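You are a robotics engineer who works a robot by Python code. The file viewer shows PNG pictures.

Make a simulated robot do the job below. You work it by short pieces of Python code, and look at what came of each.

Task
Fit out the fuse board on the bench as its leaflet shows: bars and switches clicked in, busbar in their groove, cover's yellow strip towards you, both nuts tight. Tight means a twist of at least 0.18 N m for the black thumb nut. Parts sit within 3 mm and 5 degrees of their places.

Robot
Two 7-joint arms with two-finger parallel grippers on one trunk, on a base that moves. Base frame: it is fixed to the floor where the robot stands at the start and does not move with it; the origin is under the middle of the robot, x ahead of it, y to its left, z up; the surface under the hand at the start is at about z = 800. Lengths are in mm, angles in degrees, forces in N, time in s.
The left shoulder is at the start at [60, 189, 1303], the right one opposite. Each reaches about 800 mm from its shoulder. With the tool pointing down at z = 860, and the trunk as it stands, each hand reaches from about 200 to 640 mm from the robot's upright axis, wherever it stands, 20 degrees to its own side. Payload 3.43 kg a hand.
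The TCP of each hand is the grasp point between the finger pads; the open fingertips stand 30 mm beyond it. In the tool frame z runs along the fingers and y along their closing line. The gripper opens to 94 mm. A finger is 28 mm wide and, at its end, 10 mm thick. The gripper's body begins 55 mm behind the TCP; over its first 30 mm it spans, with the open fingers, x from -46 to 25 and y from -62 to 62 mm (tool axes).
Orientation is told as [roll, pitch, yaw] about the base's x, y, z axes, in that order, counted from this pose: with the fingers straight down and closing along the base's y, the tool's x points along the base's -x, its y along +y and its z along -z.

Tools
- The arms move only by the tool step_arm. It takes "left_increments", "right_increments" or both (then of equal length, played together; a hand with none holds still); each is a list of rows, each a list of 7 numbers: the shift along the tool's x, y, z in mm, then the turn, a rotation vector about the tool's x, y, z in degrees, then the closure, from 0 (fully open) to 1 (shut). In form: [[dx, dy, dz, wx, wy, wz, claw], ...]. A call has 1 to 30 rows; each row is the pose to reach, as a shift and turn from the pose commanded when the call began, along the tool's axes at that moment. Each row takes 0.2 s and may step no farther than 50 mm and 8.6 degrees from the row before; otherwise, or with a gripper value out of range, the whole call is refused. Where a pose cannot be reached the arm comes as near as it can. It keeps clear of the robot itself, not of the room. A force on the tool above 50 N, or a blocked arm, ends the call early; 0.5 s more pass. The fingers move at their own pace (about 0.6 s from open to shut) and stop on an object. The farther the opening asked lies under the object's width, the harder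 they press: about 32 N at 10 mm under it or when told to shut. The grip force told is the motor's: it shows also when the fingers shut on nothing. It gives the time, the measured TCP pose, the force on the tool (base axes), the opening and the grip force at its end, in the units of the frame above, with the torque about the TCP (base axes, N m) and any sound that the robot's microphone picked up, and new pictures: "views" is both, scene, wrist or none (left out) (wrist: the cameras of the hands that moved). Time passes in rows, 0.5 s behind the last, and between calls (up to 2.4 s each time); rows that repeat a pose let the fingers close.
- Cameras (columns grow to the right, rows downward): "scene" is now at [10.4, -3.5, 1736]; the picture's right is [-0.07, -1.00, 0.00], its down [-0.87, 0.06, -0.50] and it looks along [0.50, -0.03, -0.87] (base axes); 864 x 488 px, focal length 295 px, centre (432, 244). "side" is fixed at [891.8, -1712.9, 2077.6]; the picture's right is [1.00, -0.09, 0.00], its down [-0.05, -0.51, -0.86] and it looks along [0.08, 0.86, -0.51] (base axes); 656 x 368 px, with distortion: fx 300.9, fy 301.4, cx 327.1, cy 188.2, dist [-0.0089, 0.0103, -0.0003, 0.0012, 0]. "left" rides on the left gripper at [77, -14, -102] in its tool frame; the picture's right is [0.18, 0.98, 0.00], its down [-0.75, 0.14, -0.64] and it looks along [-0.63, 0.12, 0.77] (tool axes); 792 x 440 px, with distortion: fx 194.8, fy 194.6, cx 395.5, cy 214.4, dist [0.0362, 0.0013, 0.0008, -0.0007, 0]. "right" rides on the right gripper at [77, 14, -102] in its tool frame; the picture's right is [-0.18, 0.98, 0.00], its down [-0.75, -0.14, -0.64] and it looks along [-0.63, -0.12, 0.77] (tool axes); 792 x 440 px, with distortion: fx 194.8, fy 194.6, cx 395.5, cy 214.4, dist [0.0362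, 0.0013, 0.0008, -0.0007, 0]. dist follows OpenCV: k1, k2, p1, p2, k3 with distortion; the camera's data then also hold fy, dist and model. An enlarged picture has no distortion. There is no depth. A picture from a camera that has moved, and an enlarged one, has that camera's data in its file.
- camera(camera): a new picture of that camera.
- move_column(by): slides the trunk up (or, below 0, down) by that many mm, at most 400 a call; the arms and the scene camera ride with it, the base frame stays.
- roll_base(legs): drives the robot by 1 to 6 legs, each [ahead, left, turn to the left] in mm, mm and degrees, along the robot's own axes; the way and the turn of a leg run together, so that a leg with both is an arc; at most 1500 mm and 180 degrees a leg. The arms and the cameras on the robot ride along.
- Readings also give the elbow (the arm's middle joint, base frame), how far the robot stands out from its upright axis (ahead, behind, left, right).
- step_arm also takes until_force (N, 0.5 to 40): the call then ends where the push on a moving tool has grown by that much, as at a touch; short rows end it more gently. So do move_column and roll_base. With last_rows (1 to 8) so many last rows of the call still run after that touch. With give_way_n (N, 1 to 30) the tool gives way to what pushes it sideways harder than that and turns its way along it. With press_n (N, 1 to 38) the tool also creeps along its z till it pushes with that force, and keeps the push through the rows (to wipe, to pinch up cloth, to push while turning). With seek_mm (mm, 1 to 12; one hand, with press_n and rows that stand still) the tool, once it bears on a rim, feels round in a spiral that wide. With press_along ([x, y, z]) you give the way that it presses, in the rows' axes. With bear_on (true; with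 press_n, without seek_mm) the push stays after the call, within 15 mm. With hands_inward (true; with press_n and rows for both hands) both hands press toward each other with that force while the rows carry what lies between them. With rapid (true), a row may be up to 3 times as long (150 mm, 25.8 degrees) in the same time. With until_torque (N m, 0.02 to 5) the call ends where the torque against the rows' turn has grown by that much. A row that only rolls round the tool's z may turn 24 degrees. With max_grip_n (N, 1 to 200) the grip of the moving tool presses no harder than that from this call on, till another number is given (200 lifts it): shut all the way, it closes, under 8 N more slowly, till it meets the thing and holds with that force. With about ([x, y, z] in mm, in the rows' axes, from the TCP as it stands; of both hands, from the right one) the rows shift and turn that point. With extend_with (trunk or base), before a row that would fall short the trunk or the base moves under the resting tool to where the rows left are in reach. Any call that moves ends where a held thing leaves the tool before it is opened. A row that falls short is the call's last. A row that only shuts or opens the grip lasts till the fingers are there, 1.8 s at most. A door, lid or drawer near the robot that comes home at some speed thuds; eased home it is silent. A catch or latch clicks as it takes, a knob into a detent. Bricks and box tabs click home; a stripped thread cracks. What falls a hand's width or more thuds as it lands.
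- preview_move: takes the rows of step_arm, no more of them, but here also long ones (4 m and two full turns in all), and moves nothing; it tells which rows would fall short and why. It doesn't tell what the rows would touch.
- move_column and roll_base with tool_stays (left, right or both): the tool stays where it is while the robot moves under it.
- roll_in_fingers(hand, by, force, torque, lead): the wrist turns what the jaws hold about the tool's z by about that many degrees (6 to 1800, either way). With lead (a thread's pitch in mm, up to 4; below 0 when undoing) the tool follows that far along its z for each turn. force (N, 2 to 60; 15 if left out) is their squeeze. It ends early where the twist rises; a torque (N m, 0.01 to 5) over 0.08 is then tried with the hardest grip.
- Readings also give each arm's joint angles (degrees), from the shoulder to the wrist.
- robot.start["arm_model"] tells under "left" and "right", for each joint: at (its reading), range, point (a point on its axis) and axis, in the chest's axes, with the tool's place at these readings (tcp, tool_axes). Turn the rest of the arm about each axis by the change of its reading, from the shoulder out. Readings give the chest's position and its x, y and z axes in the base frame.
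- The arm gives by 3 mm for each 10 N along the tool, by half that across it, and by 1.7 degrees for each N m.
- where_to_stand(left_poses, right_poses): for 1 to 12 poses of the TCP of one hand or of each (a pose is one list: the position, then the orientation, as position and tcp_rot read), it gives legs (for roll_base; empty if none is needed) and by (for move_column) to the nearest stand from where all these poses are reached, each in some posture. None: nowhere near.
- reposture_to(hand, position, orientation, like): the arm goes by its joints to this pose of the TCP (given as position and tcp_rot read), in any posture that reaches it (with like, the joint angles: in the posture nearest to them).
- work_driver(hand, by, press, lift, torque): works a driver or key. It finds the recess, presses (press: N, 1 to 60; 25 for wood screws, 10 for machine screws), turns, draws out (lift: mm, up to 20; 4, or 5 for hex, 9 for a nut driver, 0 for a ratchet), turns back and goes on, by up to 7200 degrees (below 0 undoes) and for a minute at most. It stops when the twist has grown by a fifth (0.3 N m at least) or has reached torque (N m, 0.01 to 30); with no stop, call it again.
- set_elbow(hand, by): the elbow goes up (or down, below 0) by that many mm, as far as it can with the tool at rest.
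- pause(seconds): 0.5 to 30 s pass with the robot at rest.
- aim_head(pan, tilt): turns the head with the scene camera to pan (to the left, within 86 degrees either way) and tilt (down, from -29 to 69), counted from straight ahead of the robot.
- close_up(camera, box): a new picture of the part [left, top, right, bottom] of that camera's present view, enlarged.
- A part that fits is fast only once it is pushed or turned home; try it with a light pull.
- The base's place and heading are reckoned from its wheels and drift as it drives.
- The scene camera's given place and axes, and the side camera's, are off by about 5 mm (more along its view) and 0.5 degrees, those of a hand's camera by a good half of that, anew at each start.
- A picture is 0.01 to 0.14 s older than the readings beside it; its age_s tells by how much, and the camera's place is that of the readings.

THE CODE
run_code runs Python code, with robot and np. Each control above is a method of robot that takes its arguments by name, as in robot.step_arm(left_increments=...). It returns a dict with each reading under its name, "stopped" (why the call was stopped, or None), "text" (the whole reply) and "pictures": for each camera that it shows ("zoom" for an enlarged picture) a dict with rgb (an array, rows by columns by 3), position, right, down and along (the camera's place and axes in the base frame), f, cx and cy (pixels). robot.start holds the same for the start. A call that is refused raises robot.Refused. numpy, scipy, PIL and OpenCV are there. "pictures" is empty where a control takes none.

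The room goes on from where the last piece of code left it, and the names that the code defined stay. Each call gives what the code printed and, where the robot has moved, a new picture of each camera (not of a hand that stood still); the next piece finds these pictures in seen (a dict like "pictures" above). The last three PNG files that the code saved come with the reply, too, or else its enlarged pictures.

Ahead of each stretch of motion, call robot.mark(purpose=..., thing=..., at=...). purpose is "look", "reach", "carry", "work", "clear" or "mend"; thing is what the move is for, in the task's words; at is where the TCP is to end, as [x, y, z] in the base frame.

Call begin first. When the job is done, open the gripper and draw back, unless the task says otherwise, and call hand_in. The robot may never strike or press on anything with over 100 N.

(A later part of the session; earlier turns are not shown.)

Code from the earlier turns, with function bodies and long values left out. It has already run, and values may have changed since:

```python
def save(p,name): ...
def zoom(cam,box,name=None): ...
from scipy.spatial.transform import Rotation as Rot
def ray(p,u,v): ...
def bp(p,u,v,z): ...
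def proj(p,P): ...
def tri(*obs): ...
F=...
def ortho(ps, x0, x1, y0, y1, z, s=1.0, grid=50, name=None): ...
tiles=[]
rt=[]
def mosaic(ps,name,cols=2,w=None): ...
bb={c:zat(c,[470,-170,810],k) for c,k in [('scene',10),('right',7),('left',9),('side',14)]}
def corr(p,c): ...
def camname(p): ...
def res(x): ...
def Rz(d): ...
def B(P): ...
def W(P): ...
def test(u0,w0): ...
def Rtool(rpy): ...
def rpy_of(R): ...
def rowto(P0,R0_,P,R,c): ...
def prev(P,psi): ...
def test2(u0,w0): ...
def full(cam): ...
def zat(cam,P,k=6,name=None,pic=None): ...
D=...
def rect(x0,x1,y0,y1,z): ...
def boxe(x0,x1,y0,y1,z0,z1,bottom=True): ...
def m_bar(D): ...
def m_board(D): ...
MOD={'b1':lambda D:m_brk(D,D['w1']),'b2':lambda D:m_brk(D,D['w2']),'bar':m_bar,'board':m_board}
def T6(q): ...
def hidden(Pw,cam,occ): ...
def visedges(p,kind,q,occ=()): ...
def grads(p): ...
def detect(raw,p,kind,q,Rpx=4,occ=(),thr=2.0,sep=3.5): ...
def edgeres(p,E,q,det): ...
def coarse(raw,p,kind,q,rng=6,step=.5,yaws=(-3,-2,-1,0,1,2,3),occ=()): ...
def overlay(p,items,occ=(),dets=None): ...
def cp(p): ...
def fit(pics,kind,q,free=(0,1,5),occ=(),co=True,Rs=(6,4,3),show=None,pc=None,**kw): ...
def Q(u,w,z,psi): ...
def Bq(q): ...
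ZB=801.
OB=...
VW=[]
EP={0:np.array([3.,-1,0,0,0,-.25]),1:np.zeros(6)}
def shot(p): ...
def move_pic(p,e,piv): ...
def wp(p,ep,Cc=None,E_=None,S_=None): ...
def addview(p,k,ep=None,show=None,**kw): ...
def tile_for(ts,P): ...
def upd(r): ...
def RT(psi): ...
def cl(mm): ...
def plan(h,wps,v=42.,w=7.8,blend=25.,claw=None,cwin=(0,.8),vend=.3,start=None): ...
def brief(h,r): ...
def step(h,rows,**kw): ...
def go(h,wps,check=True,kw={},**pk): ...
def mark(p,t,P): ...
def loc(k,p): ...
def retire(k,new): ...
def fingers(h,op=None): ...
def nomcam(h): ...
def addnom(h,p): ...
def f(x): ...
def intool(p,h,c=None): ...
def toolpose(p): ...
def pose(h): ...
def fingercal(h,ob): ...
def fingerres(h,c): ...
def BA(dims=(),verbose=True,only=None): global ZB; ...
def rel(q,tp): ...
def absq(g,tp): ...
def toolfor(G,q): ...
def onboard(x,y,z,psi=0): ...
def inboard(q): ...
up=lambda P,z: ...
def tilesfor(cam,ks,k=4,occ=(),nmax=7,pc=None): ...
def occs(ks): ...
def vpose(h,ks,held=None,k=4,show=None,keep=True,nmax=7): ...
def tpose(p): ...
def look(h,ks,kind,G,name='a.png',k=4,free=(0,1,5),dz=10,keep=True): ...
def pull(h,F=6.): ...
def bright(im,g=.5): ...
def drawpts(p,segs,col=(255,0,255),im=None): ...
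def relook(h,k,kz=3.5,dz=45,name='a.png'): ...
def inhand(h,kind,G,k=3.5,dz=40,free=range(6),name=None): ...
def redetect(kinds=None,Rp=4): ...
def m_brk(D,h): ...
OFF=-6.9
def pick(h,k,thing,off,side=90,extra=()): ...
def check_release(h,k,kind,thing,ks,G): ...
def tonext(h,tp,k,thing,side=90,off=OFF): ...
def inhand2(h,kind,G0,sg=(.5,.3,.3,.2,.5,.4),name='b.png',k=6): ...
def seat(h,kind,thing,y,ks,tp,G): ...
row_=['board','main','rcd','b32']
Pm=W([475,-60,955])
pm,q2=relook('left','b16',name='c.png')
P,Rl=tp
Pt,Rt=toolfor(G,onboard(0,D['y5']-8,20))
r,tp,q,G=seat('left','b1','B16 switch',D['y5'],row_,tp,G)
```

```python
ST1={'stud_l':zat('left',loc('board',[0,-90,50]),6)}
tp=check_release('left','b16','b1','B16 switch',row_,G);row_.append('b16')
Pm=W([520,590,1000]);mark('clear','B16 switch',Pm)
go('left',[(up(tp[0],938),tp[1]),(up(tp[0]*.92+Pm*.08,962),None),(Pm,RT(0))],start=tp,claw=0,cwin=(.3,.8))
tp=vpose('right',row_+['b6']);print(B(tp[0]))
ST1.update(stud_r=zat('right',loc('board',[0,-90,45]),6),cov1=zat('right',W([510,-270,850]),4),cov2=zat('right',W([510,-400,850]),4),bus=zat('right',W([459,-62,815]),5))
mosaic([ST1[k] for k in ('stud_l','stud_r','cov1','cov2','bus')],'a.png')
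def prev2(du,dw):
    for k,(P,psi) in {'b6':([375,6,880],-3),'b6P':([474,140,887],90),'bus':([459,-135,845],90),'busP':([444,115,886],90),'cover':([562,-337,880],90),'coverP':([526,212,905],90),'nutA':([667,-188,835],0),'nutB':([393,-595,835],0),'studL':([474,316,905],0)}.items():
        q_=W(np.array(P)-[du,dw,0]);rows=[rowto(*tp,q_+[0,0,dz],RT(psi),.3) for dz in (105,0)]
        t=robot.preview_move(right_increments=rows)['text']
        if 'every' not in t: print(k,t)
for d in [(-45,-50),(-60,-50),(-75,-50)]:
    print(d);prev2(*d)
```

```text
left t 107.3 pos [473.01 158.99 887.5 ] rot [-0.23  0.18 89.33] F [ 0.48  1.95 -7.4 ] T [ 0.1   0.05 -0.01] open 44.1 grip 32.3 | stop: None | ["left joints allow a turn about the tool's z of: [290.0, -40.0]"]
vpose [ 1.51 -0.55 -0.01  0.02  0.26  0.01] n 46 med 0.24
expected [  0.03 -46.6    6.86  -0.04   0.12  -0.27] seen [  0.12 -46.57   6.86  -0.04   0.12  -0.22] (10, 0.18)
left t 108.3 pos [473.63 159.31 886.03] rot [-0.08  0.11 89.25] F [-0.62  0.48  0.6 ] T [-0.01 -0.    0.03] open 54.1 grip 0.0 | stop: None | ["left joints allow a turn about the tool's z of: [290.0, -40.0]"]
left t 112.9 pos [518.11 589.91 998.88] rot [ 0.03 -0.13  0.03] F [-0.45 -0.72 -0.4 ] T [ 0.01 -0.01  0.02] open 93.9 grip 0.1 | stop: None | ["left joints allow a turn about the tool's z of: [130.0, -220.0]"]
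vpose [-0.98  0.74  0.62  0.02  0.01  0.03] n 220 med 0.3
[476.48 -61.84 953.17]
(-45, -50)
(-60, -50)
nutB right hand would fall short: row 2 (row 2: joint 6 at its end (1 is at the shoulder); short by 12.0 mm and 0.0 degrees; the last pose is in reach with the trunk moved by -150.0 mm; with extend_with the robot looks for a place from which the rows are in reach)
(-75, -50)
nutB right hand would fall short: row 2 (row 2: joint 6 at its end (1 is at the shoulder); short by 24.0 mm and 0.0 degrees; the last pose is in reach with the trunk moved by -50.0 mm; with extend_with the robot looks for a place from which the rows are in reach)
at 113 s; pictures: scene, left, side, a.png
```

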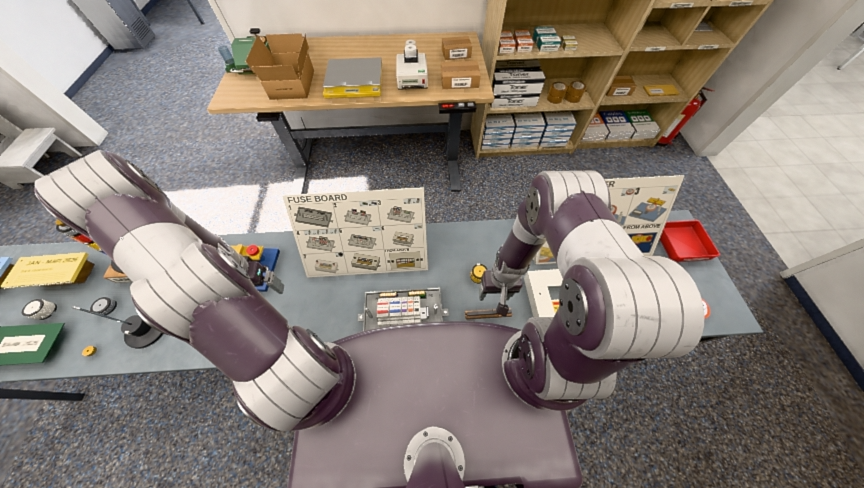

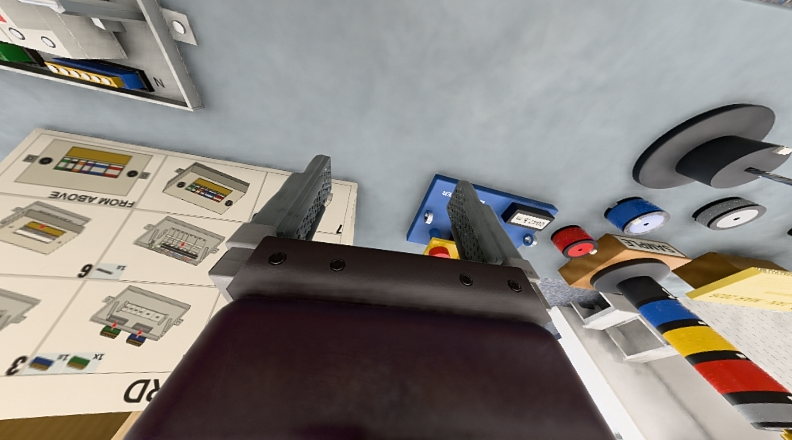

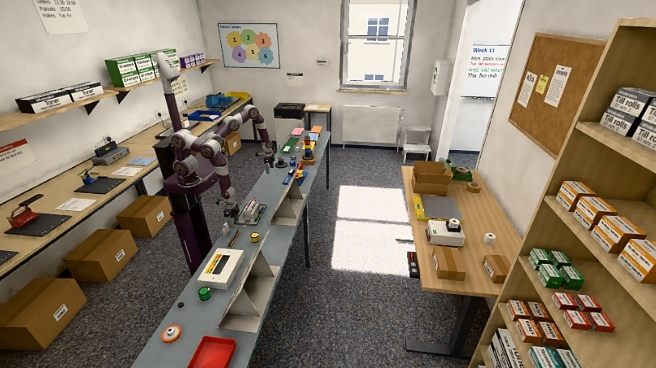

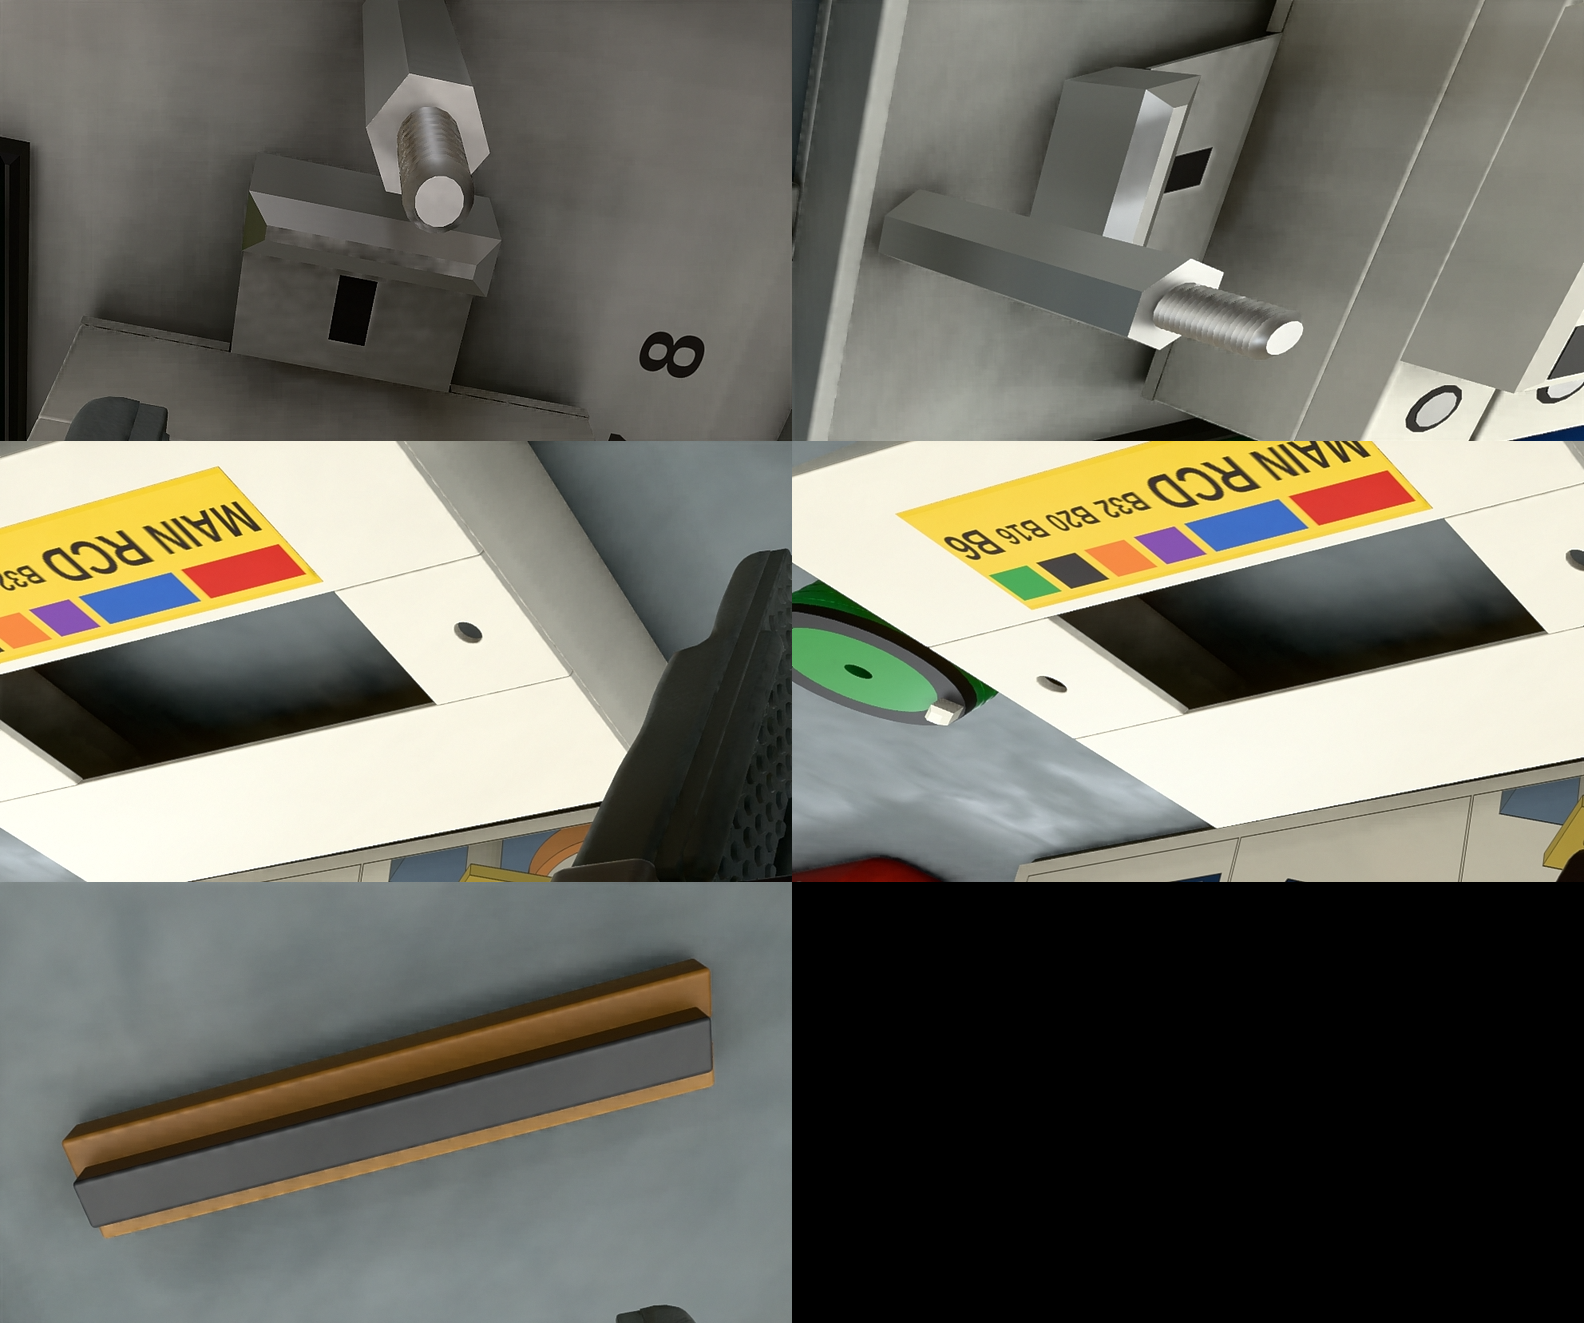

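```python
def toboard(P): 
    R,t=T6(OB['board'][1]);return R.T@(P-t)
a1=wp(ST1['stud_l'],1);a2=wp(ST1['stud_r'],1)
for n,o in [('top',[(a1,439,201),(a2,492,338)]),('hex',[(a1,427.5,139.5),(a2,383.5,304.5)]),('stop top',[(a1,476,279),(a2,382,107)]),('stop inner',[(a1,487,296),(a2,407,76)])]:
    Xp,e=tri(*o);print(n,toboard(Xp),e)
for k in ('studL','studR'): print(k,toboard(tri(*[(wp(p,0),u,v) for p,u,v in F[k]])[0]))
D.update(vu=80.,vw=125.,vh=52.,wu=23.7,ww=75.2,vy=104.,vr=3.9,sx0=-64.,sx1=-27.,sy=74.5,ul=71.8,uw=5.1,uz0=13.,uz1=25.,kl=74.6,kw=11.,kz=12.7,nr=13.3,nhh=14.,ni=3.1)
def circ(x,y,z,r,n): 
    a_=np.linspace(0,2*np.pi,n+1);r=r/(1-(np.pi/n)**2/3);c=[(x+r*np.cos(t),y+r*np.sin(t),z) for t in a_];return [(c[i],c[i+1]) for i in range(n)]
def m_cover(D):
    d=type('d',(),D)
    E=boxe(-d.vu,d.vu,-d.vw,d.vw,0,d.vh)+rect(-d.wu,d.wu,-d.ww,d.ww,d.vh)+rect(-d.wu,d.wu,-d.ww,d.ww,d.vh-d.vt)+rect(d.sx0,d.sx1,-d.sy,d.sy,d.vh+.2)
    for s in (1,-1): E+=circ(0,s*d.vy,d.vh,d.vr,8)
    Bx=[(-d.vu,-d.wu,-d.vw,d.vw,d.vh-d.vt,d.vh),(d.wu,d.vu,-d.vw,d.vw,d.vh-d.vt,d.vh),(-d.vu,d.vu,d.ww,d.vw,d.vh-d.vt,d.vh),(-d.vu,d.vu,-d.vw,-d.ww,d.vh-d.vt,d.vh),
        (-d.vu,-d.vu+3,-d.vw,d.vw,0,d.vh),(d.vu-3,d.vu,-d.vw,d.vw,0,d.vh),(-d.vu,d.vu,d.vw-3,d.vw,0,d.vh),(-d.vu,d.vu,-d.vw,-d.vw+3,0,d.vh)]
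    return np.array(E,float),np.array(Bx,float)
D['vt']=2.5
def m_bus(D):
    d=type('d',(),D);b=(-d.uw,d.uw,-d.ul,d.ul,d.uz0,d.uz1);return np.array(boxe(*b),float),np.array([b],float)
def m_bush(D):
    d=type('d',(),D);b=(-d.uw,d.uw,-d.ul,d.ul,d.uz0,d.uz1);k=(-d.kw,d.kw,-d.kl,d.kl,0,min(d.kz,d.uz0));return np.array(boxe(*b)+boxe(*k),float),np.array([b,k],float)
def m_nut(D):
    d=type('d',(),D);r=d.nr*.985
    Bx=[(-r*np.cos(t),r*np.cos(t),-r*np.sin(t),r*np.sin(t),0,d.nhh) for t in np.radians([11,25,38,52,65,79])]
    return np.array(circ(0,0,d.nhh,d.nr,20)+circ(0,0,0,d.nr,20)+circ(0,0,d.nhh,d.ni,8),float),np.array(Bx,float)
MOD.update(cover=m_cover,bus=m_bus,bush=m_bush,nut=m_nut)
OB['cover']=('cover',Q(511,-330,ZB,0));OB['bus']=('bush',Q(459.5,-62,ZB,-.2));OB['nutA']=('nut',Q(667,-187,ZB,0));OB['nutB']=('nut',Q(393,-592,ZB,0))
sh=[];occR=fingers('right')
lst=[(ST1['cov1'],'cover',1,occR),(ST1['cov2'],'cover',1,occR),(zat('right',W([440,-230,840]),4),'cover',1,occR),(zat('right',W([440,-430,850]),4),'cover',1,occR),(ST1['bus'],'bus',1,occR)]
lst+=[(bb[c],'bus',0,()) for c in ('scene','right','left')]
seen_=set()
for xy in [(440,-220),(440,-440),(580,-220),(580,-440),(511,-330)]:
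    t=tile_for(rt,W([*xy,850]))
    if id(t) not in seen_: seen_.add(id(t));t['cam']='right';lst.append((t,'cover',0,()))
t=tile_for(tiles,W([500,-230,830]));t['cam']='scene';lst.append((t,'cover',0,()))
for k in ('nutA','nutB'):
    t=tile_for(rt,OB[k][1][:3]);t['cam']='right';lst.append((t,k,0,()))
lst+=[(v['p'],'nutA',1,v['occ']) for v in VW if v['k']=='main0' and v['ep']==1 and v['p']['cam']=='right' and v['p']['position'][2]<1100 and len(visedges(wp(v['p'],1),*OB['nutA'],occ=v['occ']))>20]
first=set()
for p,k,ep,oc in lst:
    q,i=addview(p,k,ep,show=sh,occ=oc,rng=9 if k not in first else 4,yaws=(0,) if 'nut' in k else (-1.5,-1,-.5,0,.5,1,1.5));print(k,ep,p['cam'],Bq(q)[[0,1,5]],i)
    if k not in first: OB[k]=(OB[k][0],q);first.add(k)
dims=[d for d in D if d!='es']
BA(dims,False);redetect(('cover','bush','nut'),6);BA(dims,False);redetect(('cover','bush','nut'),3);BA(dims)
vs=[v for v in VW if v['k'] in('cover','bus','nutA','nutB')]
ov=[overlay(wp(v['p'],v['ep']),[OB[v['k']]],v['occ']) for v in vs];mosaic(ov[:8],'a.png');mosaic(ov[-8:],'b.png')
prev2(-48,-72)
```

```text
top [   0.25 -104.11   86.32] [0.0, 0.0]
hex [   0.19 -104.11   67.34] [0.1, 0.1]
stop top [-14.63 -78.35  23.38] [0.7, 0.7]
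stop inner [-17.49 -75.34  21.88] [0.1, 0.1]
studL [ -0.04 104.64  84.51]
studR [   0.34 -104.04   85.11]
cover 1 right [ 500.01 -325.95    0.4 ] (8, 0.19)
cover 1 right [ 500.03 -330.96    0.48] (18, 0.25)
cover 1 right [ 500.14 -329.47    0.34] (8, 0.16)
cover 1 right [ 500.13 -330.98    0.41] (18, 0.15)
bus 1 right [457.94 -62.82  -0.25] (10, 0.23)
bus 0 scene [457.2  -62.54  -0.25] (12, 0.17)
bus 0 right [457.65 -62.88  -0.16] (17, 0.25)
bus 0 left [457.45 -61.59   0.1 ] (9, 0.55)
cover 0 right [ 499.77 -329.94    0.33] (7, 0.16)
cover 0 right [ 499.8  -330.43    0.34] (11, 0.29)
cover 0 right [ 499.06 -329.95    0.24] (4, 0.02)
cover 0 right [ 499.08 -330.35    0.3 ] (5, 0.1)
cover 0 scene [ 499.38 -332.52    0.34] (9, 0.07)
nutA 0 right [ 661.08 -184.58   -0.1 ] (12, 0.32)
nutB 0 right [ 391.47 -586.46    0.37] (35, 0.25)
nutA 1 right [ 660.93 -184.47    0.09] (18, 0.11)
nutA 1 right [ 660.92 -184.66   -0.06] (30, 0.18)
nutA 1 right [ 660.49 -184.67   -0.18] (27, 0.16)
nutA 1 right [ 660.27 -184.6    -0.02] (28, 0.15)
nutA 1 right [ 660.31 -184.56   -0.75] (29, 0.13)
('c', 'scene') [ 0.17  5.21 -4.39  0.14 -0.3  -0.04] +- [1.07 1.18 0.82 0.1  0.09 0.09]
('c', 'left') [ 1.17 -1.6  -0.22 -0.08  0.13 -0.45] +- [0.2  0.35 0.35 0.05 0.06 0.06]
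('c', 'right') [-0.28 -3.09 -1.03  0.11  0.22  0.47] +- [0.16 0.3  0.32 0.04 0.05 0.05]
('e', 0) [ 4.03 -0.33  0.47 -0.02 -0.01 -0.24] +- [0.83 0.84 0.58 0.06 0.06 0.08]
z [800.59] +- [0.41]
med 0.1659705034573659 shot rms [0.55 0.55 0.56 0.05 0.06 0.05] last [-0.17  0.86 -0.45  0.    0.05 -0.01]
b160 [483.37 779.62 -98.85] +- [0.41 0.38 0.08]
b200 [594.82  97.73  98.18] +- [0.21 0.22 0.05]
b320 [679.48  50.89 -71.79] +- [0.24 0.24 0.07]
b6 [381.82   5.79 -93.17] +- [0.25 0.28 0.06]
blue0 [529.99 -63.47  -5.65] +- [0.26 0.27 0.11]
blue1 [ 494.83 -107.46   -1.96] +- [0.35 0.39 0.11]
board [474.11 212.45  -0.23] +- [0.21 0.22 0.04]
bus [457.81 -62.77  -0.2 ] +- [0.26 0.28 0.05]
cover [ 500.02 -332.64    0.36] +- [0.4  0.41 0.04]
green0 [423.76 771.66  -4.59] +- [0.41 0.39 0.09]
main0 [ 747.68 -192.64  -99.26] +- [0.33 0.34 0.07]
nutA [ 660.77 -184.13   -0.08] +- [0.33 0.34 1.31]
nutB [ 391.76 -585.76    1.84] +- [0.58 0.63 1.77]
rcd0 [429.33 590.25 -20.5 ] +- [0.32 0.31 0.09]
{'bl': 40.96, 'bh': 47.1, 'nl': 22.56, 'nh': 65.8, 'g1': 28.5, 'g2': 32.61, 'gz': 35.08, 'rc': 17.91, 'rz': 3.62, 'w1': 8.81, 'w2': 18.11, 'st1': 13.44, 'st2': 20.6, 'stm': 1.74, 'al': 26.64, 'aw': 6.9, 'ah': 19.09, 'cl': 24.67, 'cw': 4.31, 'ch': 27.79, 'ou': 80.05, 'ow': 125.09, 'oh': 18.11, 'wt': 3.87, 'ru': 17.66, 'rh': 9.86, 'fz': 2.53, 'hu': 61.09, 'hw': 47.06, 'hl': 31.06, 'hd': 10.54, 'hh': 9.2, 'sl': 5.03, 'su': 2.83, 'y1': 55.82, 'y2': 18.62, 'y3': -9.3, 'y4': -27.93, 'y5': -46.56, 'y6': -65.18, 'stz': 1.75, 'vu': 79.9, 'vw': 124.98, 'vh': 50.76, 'wu': 23.3, 'ww': 74.96, 'vy': 103.97, 'vr': 3.89, 'sx0': -63.95, 'sx1': -26.94, 'sy': 75.05, 'ul': 71.78, 'uw': 5.24, 'uz0': 13.29, 'uz1': 24.78, 'kl': 74.82, 'kw': 11.88, 'kz': 12.41, 'nr': 12.99, 'nhh': 14.52, 'ni': 3.24, 'vt': 2.61}
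at 113 s; pictures: scene, side, a.png, b.png
```

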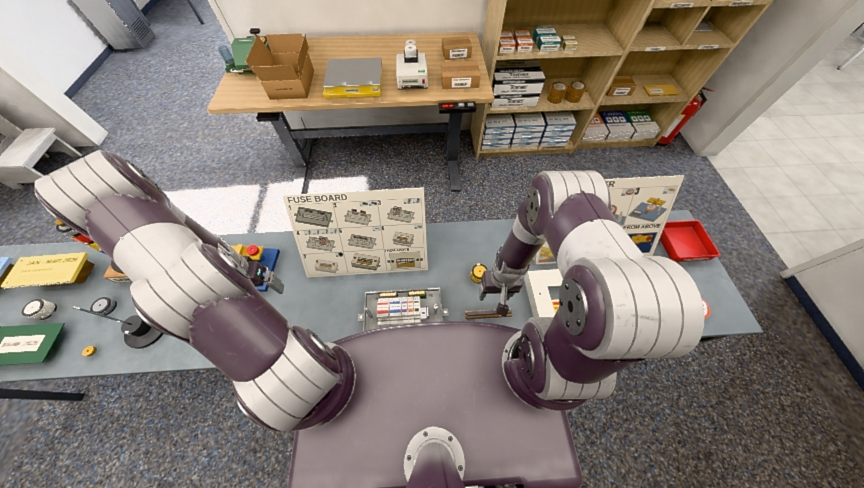

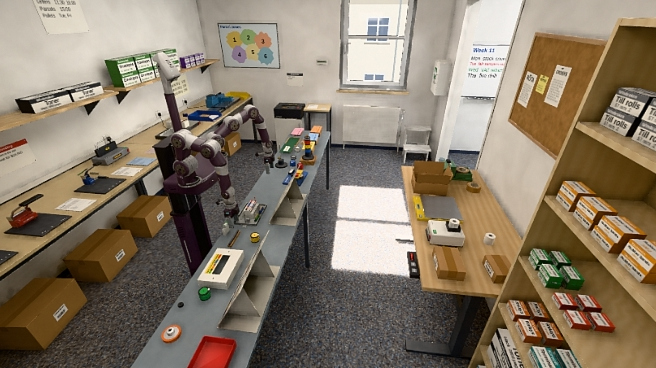

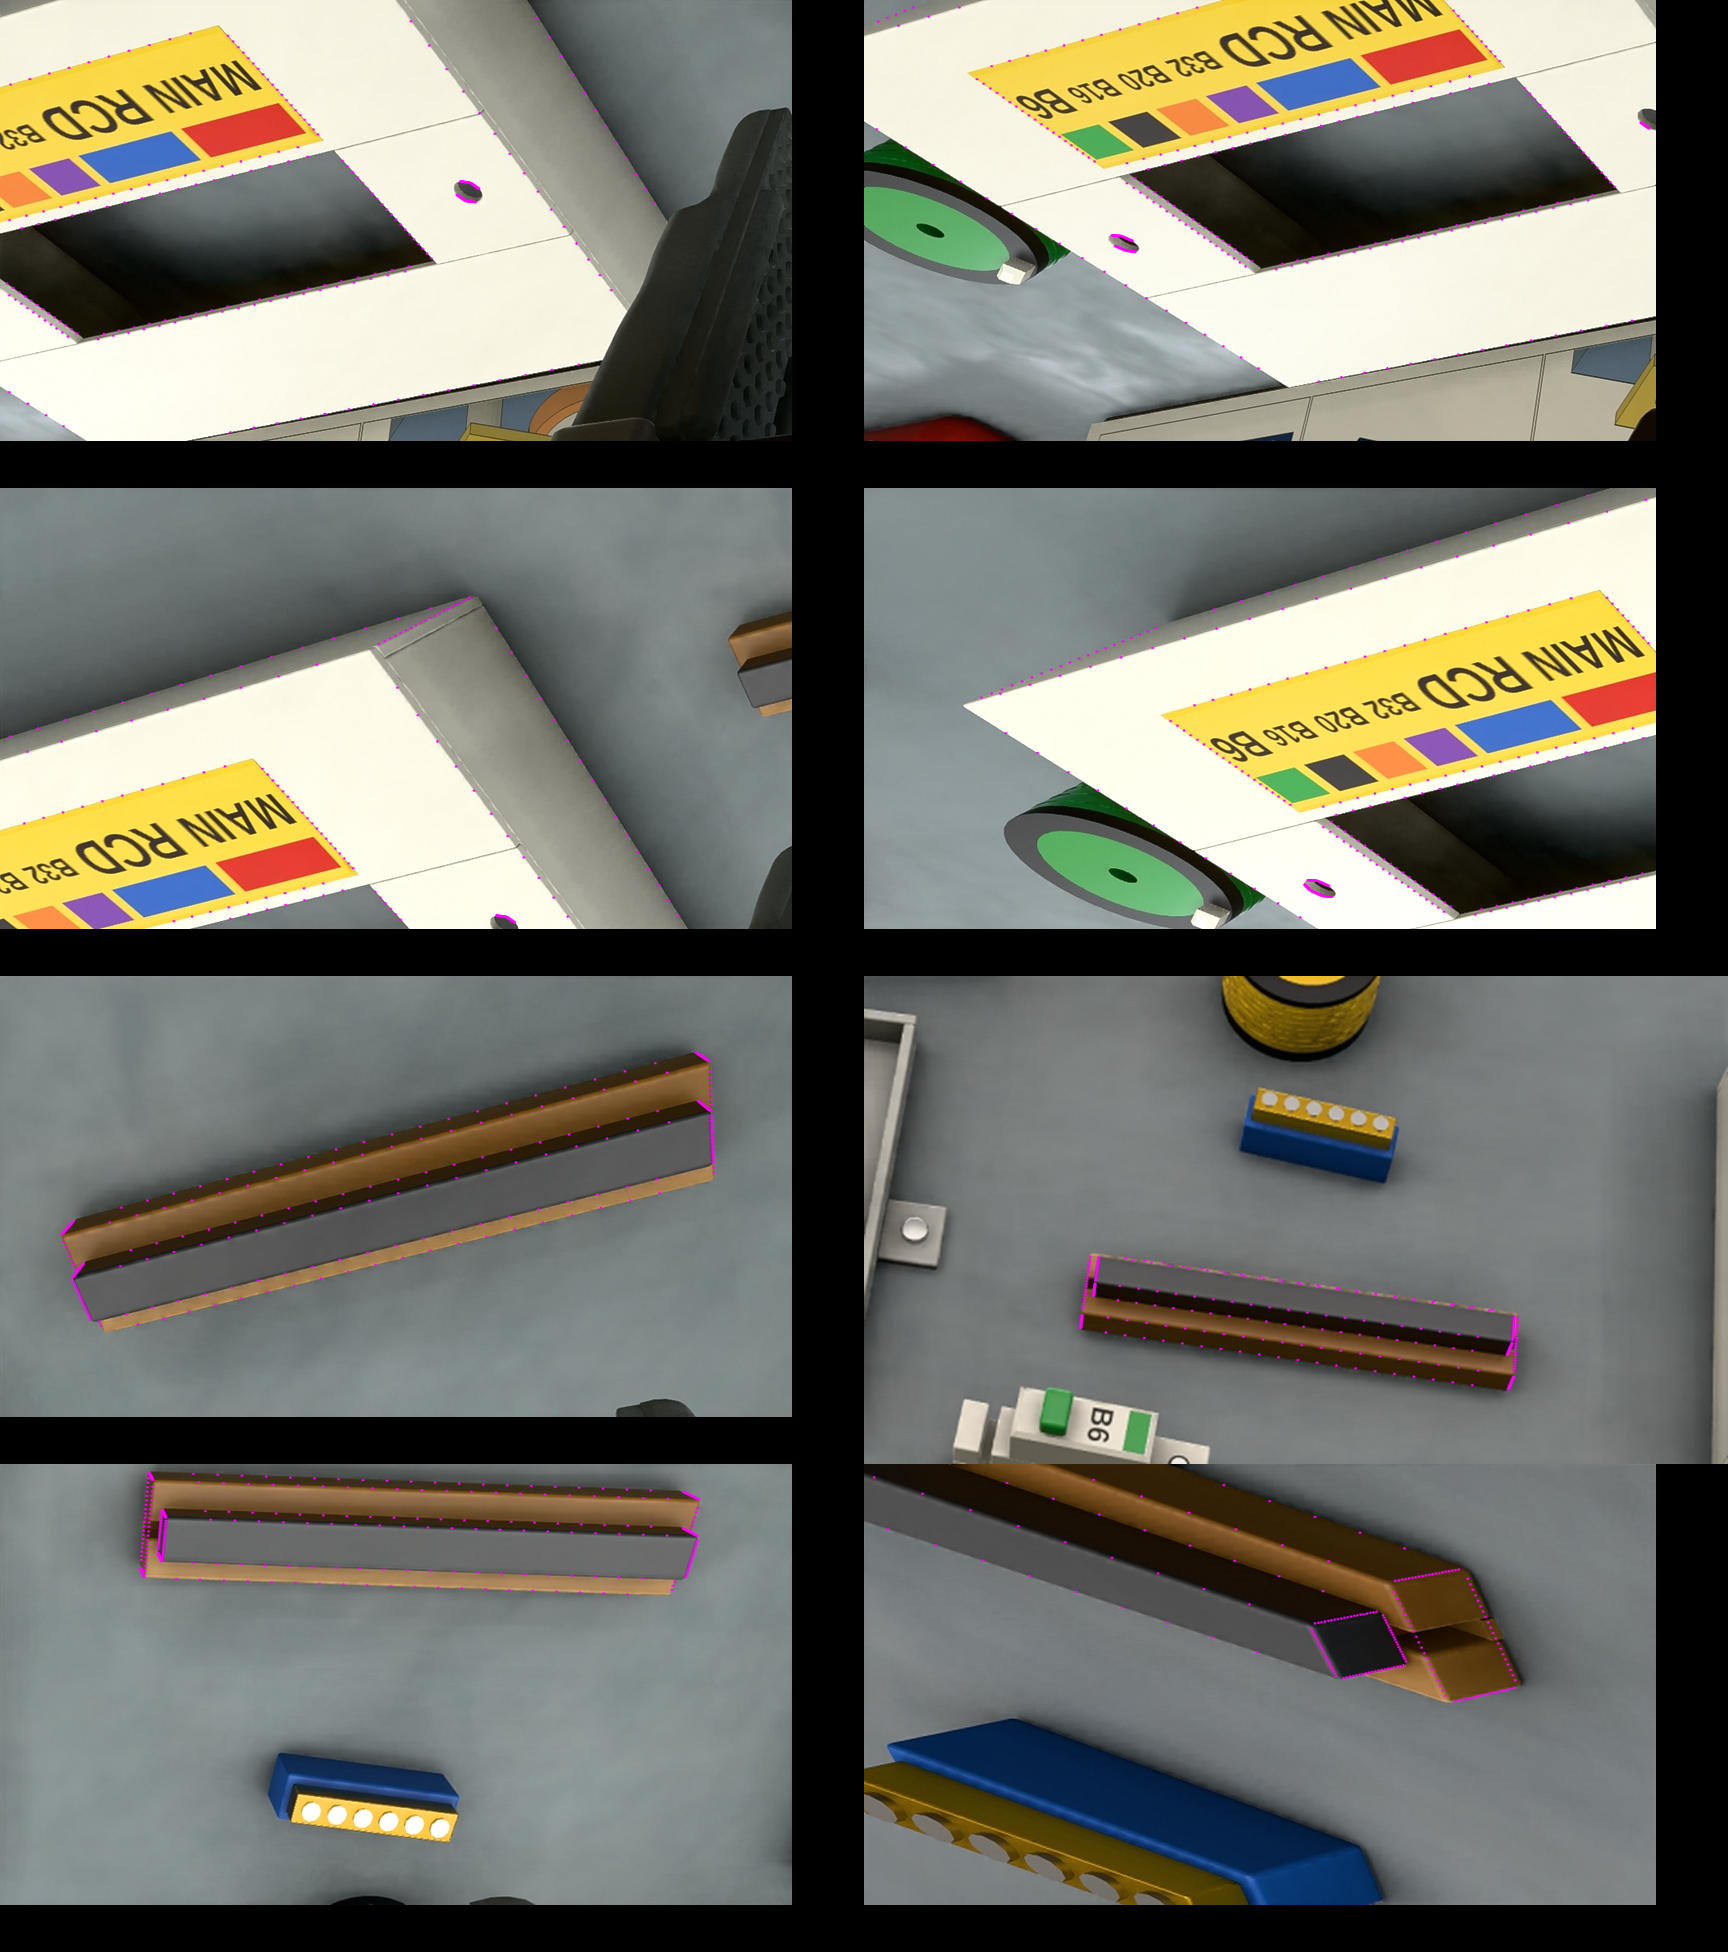

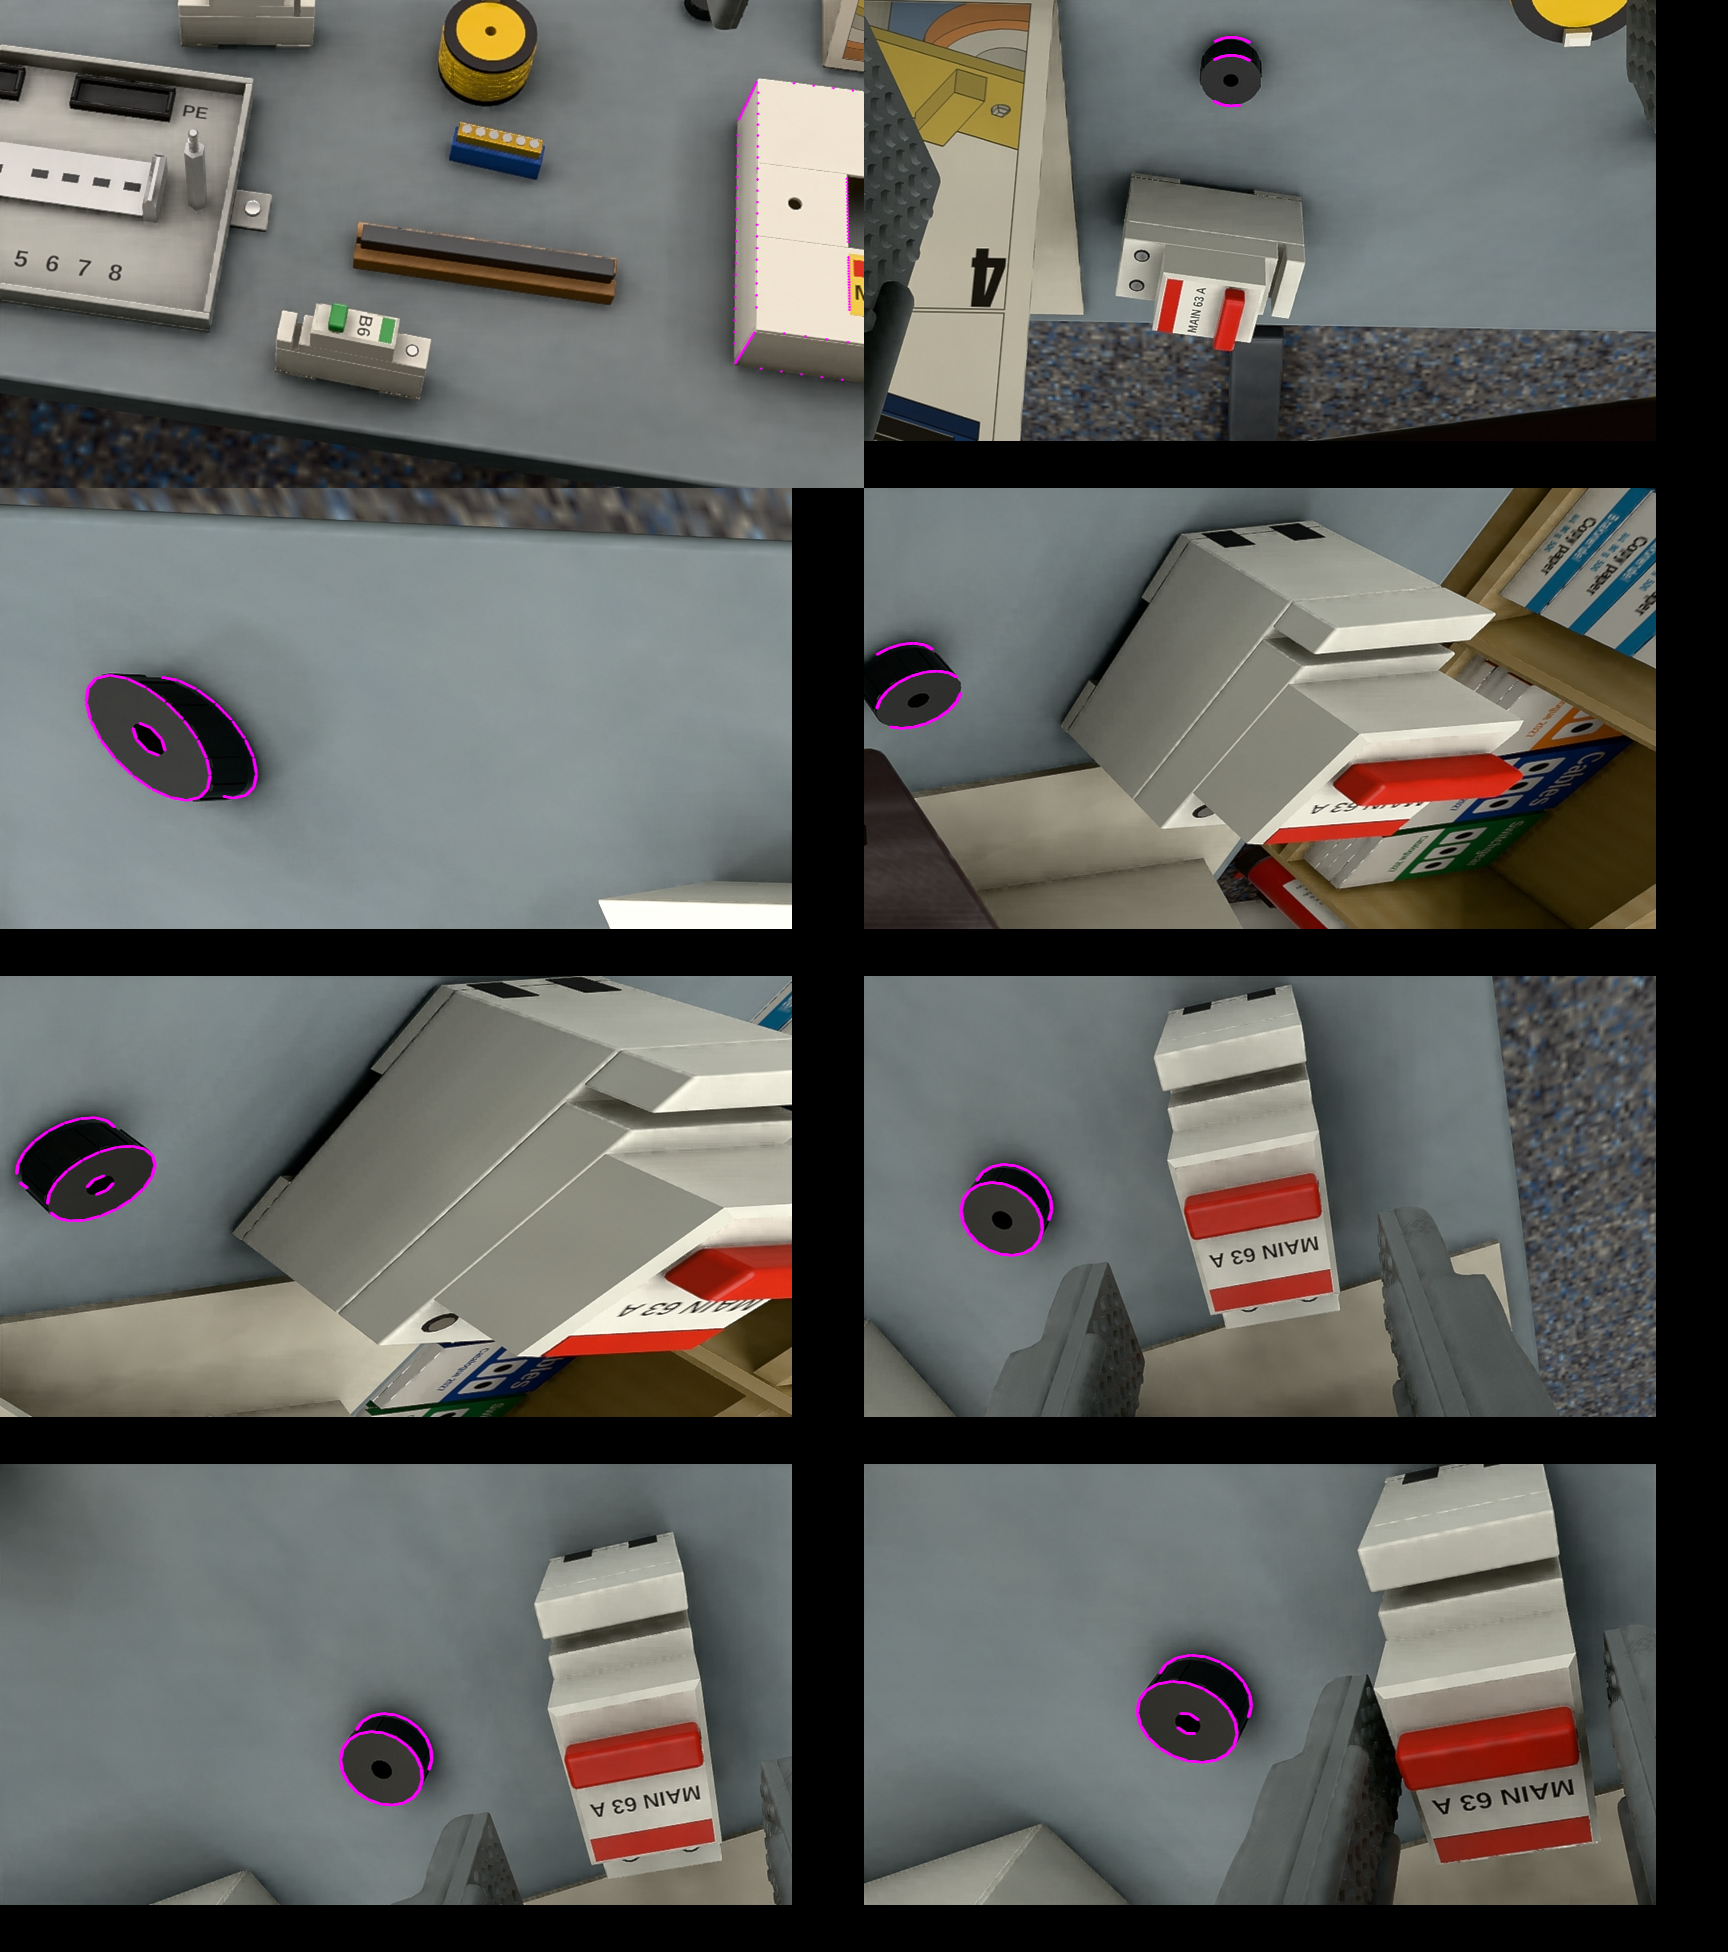

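```python
SEAT={k:inboard(OB[k][1]) for k in ['blue','green','main','rcd','b32','b20','b16']};print(SEAT)
def fromboard(e):
    Rb,tb=T6(OB['board'][1]);R,t=T6(e);return np.r_[Rb@t+tb,Rot.from_matrix(Rb@R).as_euler('xyz',degrees=True)]
def sync():
    for k,e in SEAT.items(): OB[k]=(OB[k][0],fromboard(e))
mark('reach','B6 switch',loc('b6',[0,OFF,80]))
r=upd(robot.roll_base(legs=[[-48,-72,0]]));print(r['robot x, y, heading'],r['stopped'])
CUR=2;EP[2]=np.zeros(6)
for k,dz in [('board',0),('b6',30),('bus',10)]:
    for cam in ('scene','right','left'):
        oc=(fingers(cam) if cam!='scene' else fingers('right'))+occs(list(SEAT))
        p=zat(cam,loc(k,[0,0,dz]),7 if cam=='scene' else 3.5)
        if len(visedges(wp(p,2),*OB[k],occ=oc))>8 and (cam!='left' or k=='board') and (cam!='scene' or k=='board'):
            q,i=addview(p,k,occ=oc,rng=4,yaws=(-.4,0,.4));print(k,cam,Bq(q)-Bq(OB[k][1]),i)
BA((),only=['board','b6','bus','cover']);sync();print(EP)
tp=vpose('right',['b6','bus'])
psi=Bq(OB['b6'][1])[5]+90;Pm=loc('b6',[0,OFF,120])
go('right',[(up(Pm*.8+tp[0]*.2,945),RT(psi)),(Pm,RT(psi))],start=tp,claw=cl(62))
pm,q2=relook('right','b6',name='c.png')
```

```text
{'blue': array([61.53, 46.34,  6.3 ,  0.18, -0.09, -0.28]), 'green': array([ 61.47, -47.17,   6.19,  -0.24,   0.1 ,  -1.01]), 'main': array([ 0.17, 56.12,  6.64,  0.11, -0.06, -0.14]), 'rcd': array([ 0.2 , 18.67,  6.85, -0.19, -0.02,  0.25]), 'b32': array([ 0.09, -9.08,  6.91,  0.17,  0.12,  0.02]), 'b20': array([  0.12, -28.13,   6.87,  -0.3 ,   0.11,  -0.12]), 'b16': array([  0.12, -46.5 ,   6.88,  -0.04,   0.12,  -0.24])}
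[146.4, 30.9, -13.0] None
board scene [-0.71 -0.77  0.    0.    0.   -0.01] (16, 0.05)
board left [-0.62 -0.11  0.    0.    0.    0.12] (12, 0.05)
b6 right [-0.49 -0.05  0.    0.    0.   -0.05] (23, 0.18)
bus right [-0.93 -0.18  0.    0.    0.   -0.15] (12, 0.17)
('c', 'scene') [ 0.13  5.44 -4.44  0.15 -0.31 -0.03] +- [1.03 1.14 0.67 0.09 0.09 0.08]
('c', 'left') [ 1.24 -1.66 -0.18 -0.09  0.1  -0.46] +- [0.19 0.35 0.35 0.05 0.06 0.06]
('c', 'right') [-0.33 -3.1  -1.08  0.08  0.24  0.47] +- [0.16 0.31 0.33 0.04 0.05 0.05]
z [800.13] +- [0.64]
med 0.16455388203724503 shot rms [0.52 0.54 0.56 0.05 0.06 0.05] last [-0.19 -0.39  0.22 -0.   -0.06  0.08]
b6 [381.41   5.82 -93.16] +- [0.76 0.67 0.1 ]
board [473.76 212.45  -0.24] +- [0.79 0.69 0.1 ]
bus [457.38 -62.78  -0.22] +- [0.79 0.67 0.1 ]
cover [ 499.54 -332.66    0.35] +- [1.02 0.67 0.1 ]
{0: array([ 3.73, -0.23,  0.12, -0.01, -0.01, -0.25]), 1: array([-0.42,  0.12, -0.44,  0.02,  0.04, -0.02]), 2: array([0., 0., 0., 0., 0., 0.])}
vpose [-0.13 -0.4   0.08  0.01 -0.06  0.1 ] n 44 med 0.19
right t 116.1 pos [374.28   6.6  920.76] rot [-0.15 -0.17 -3.37] F [0.35 0.28 0.6 ] T [ 0.01 -0.01 -0.02] open 63.2 grip 0.0 | stop: None | ["right joints allow a turn about the tool's z of: [290.0, -360.0]"]
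b6 seen [381.6    4.63 800.13   0.     0.   -93.23] map [381.41   5.82 800.13   0.     0.   -93.16] (30, 0.35)
at 116 s; pictures: scene, right, left, side, c.png
```

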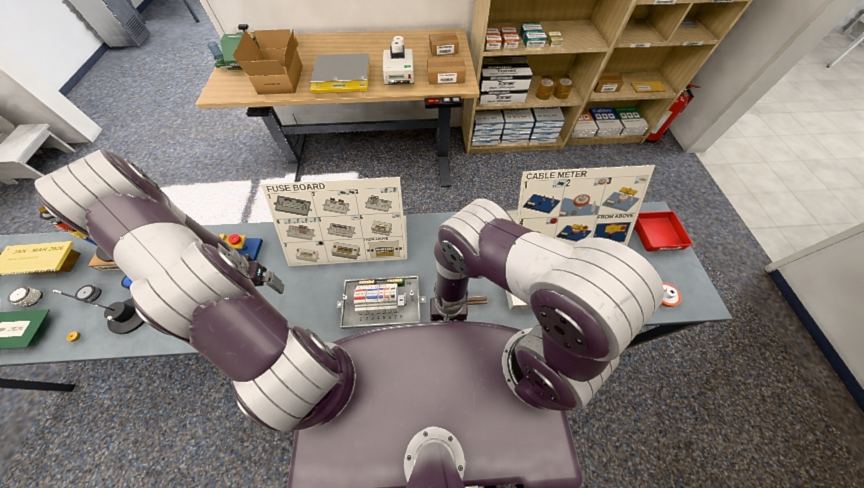

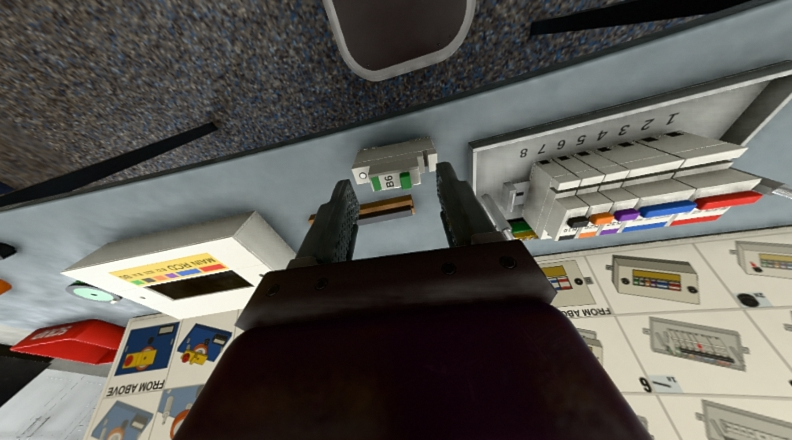

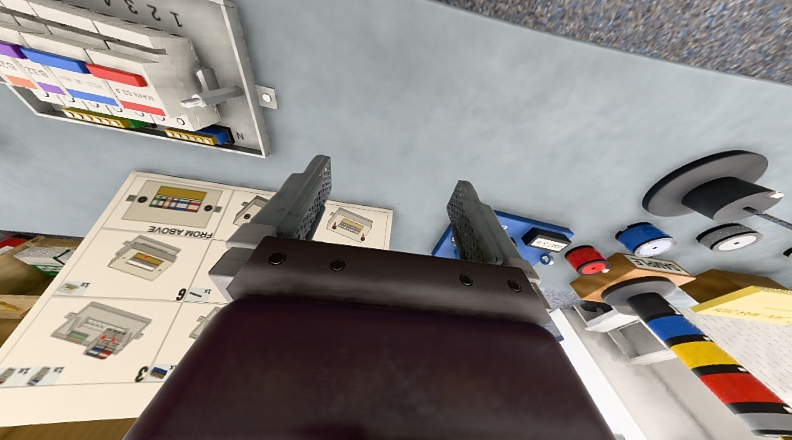

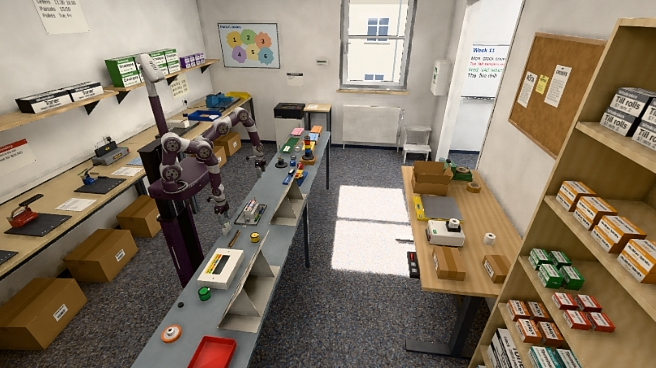

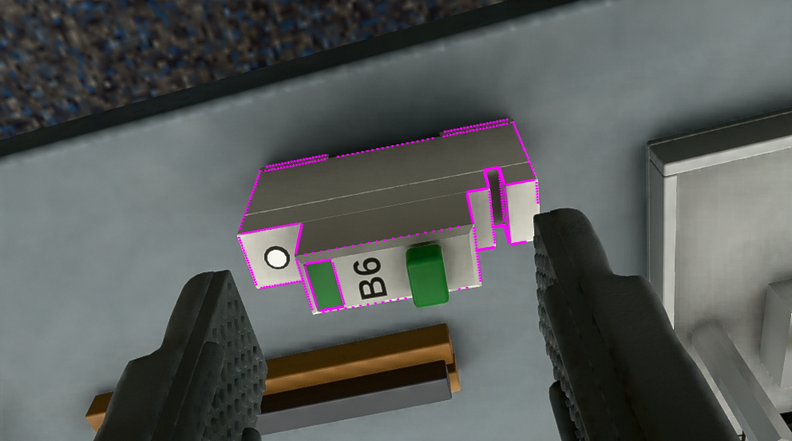

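```python
tp,G=pick('right','b6','B6 switch',OFF,extra=['board','bus','main','rcd','b32','b20','b16'])
g0=rel(OB['b6'][1],tp)
G=inhand2('right','b1',(Rtool([0,0,90]).T,np.array([g0[1][0],-.2,g0[1][2]])));Gb=G
P,Rl=tp;Pt,Rt=toolfor(G,onboard(0,D['y6']-7,35))
mark('carry','B6 switch',toolfor(G,onboard(0,D['y6'],6.6))[0])
r=go('right',[(up(P,935)+W([8,0,0]),Rl),(up(P*.65+Pt*.35,990)+W([15,-30,0]),RT(25)),(up(Pt,990)+W([0,-1,0]),RT(86)),(up(Pt,965),Rt),(Pt,Rt)],start=tp)
G=inhand2('right','b1',G)
tp,q=look('right',row_,'b1',G,k=3,dz=20)
```

```text
vpose [ 0.84  1.22 -0.46 -0.08  0.14 -0.01] n 230 med 0.46
right t 117.6 pos [374.9    5.17 879.88] rot [ 0.07  0.3  -3.08] F [ 0.24 -0.15 -0.2 ] T [ 0.01 -0.02  0.03] open 55.3 grip 0.0 | stop: None | ["right joints allow a turn about the tool's z of: [0.0, 0.0]"]
vpose [ 0.48  0.75  0.99 -0.09 -0.   -0.04] n 235 med 0.48
before grip [-6.56  0.36 80.76] -0.04268624773758711
right t 118.8 pos [376.13   5.91 882.33] rot [ 0.08  0.33 -3.06] F [0.1  0.02 1.7 ] T [ 0.08 -0.05  0.  ] open 44.0 grip 32.4 | stop: None | ["right joints allow a turn about the tool's z of: [290.0, -360.0]"]
in hand [-6.43 -0.22 80.62] drot [-0.12  0.13 -0.06] (13, 0.27)
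in hand [-6.61 -0.17 80.94] d [ 0.48 -0.1   0.2  -0.14 -0.18  0.06] 22
right t 122.5 pos [474.52 132.92 917.29] rot [-0.2   0.19 89.67] F [-0.02  1.02 -0.3 ] T [-0.04 -0.02  0.01] open 44.0 grip 32.0 | stop: None | ["right joints allow a turn about the tool's z of: [210.0, -120.0]"]
in hand [-6.36 -0.18 80.43] d [ 0.37  0.1  -0.5   0.1  -0.11  0.03] 22
vpose [-0.1   1.42 -0.87  0.04  0.27  0.1 ] n 35 med 0.25
expected [  0.14 -72.12  35.74   0.08   0.1   -0.08] seen [  0.29 -72.18  35.74   0.08   0.1   -0.03] (12, 0.19)
at 122 s; pictures: scene, right, side, b.png, a.png
```

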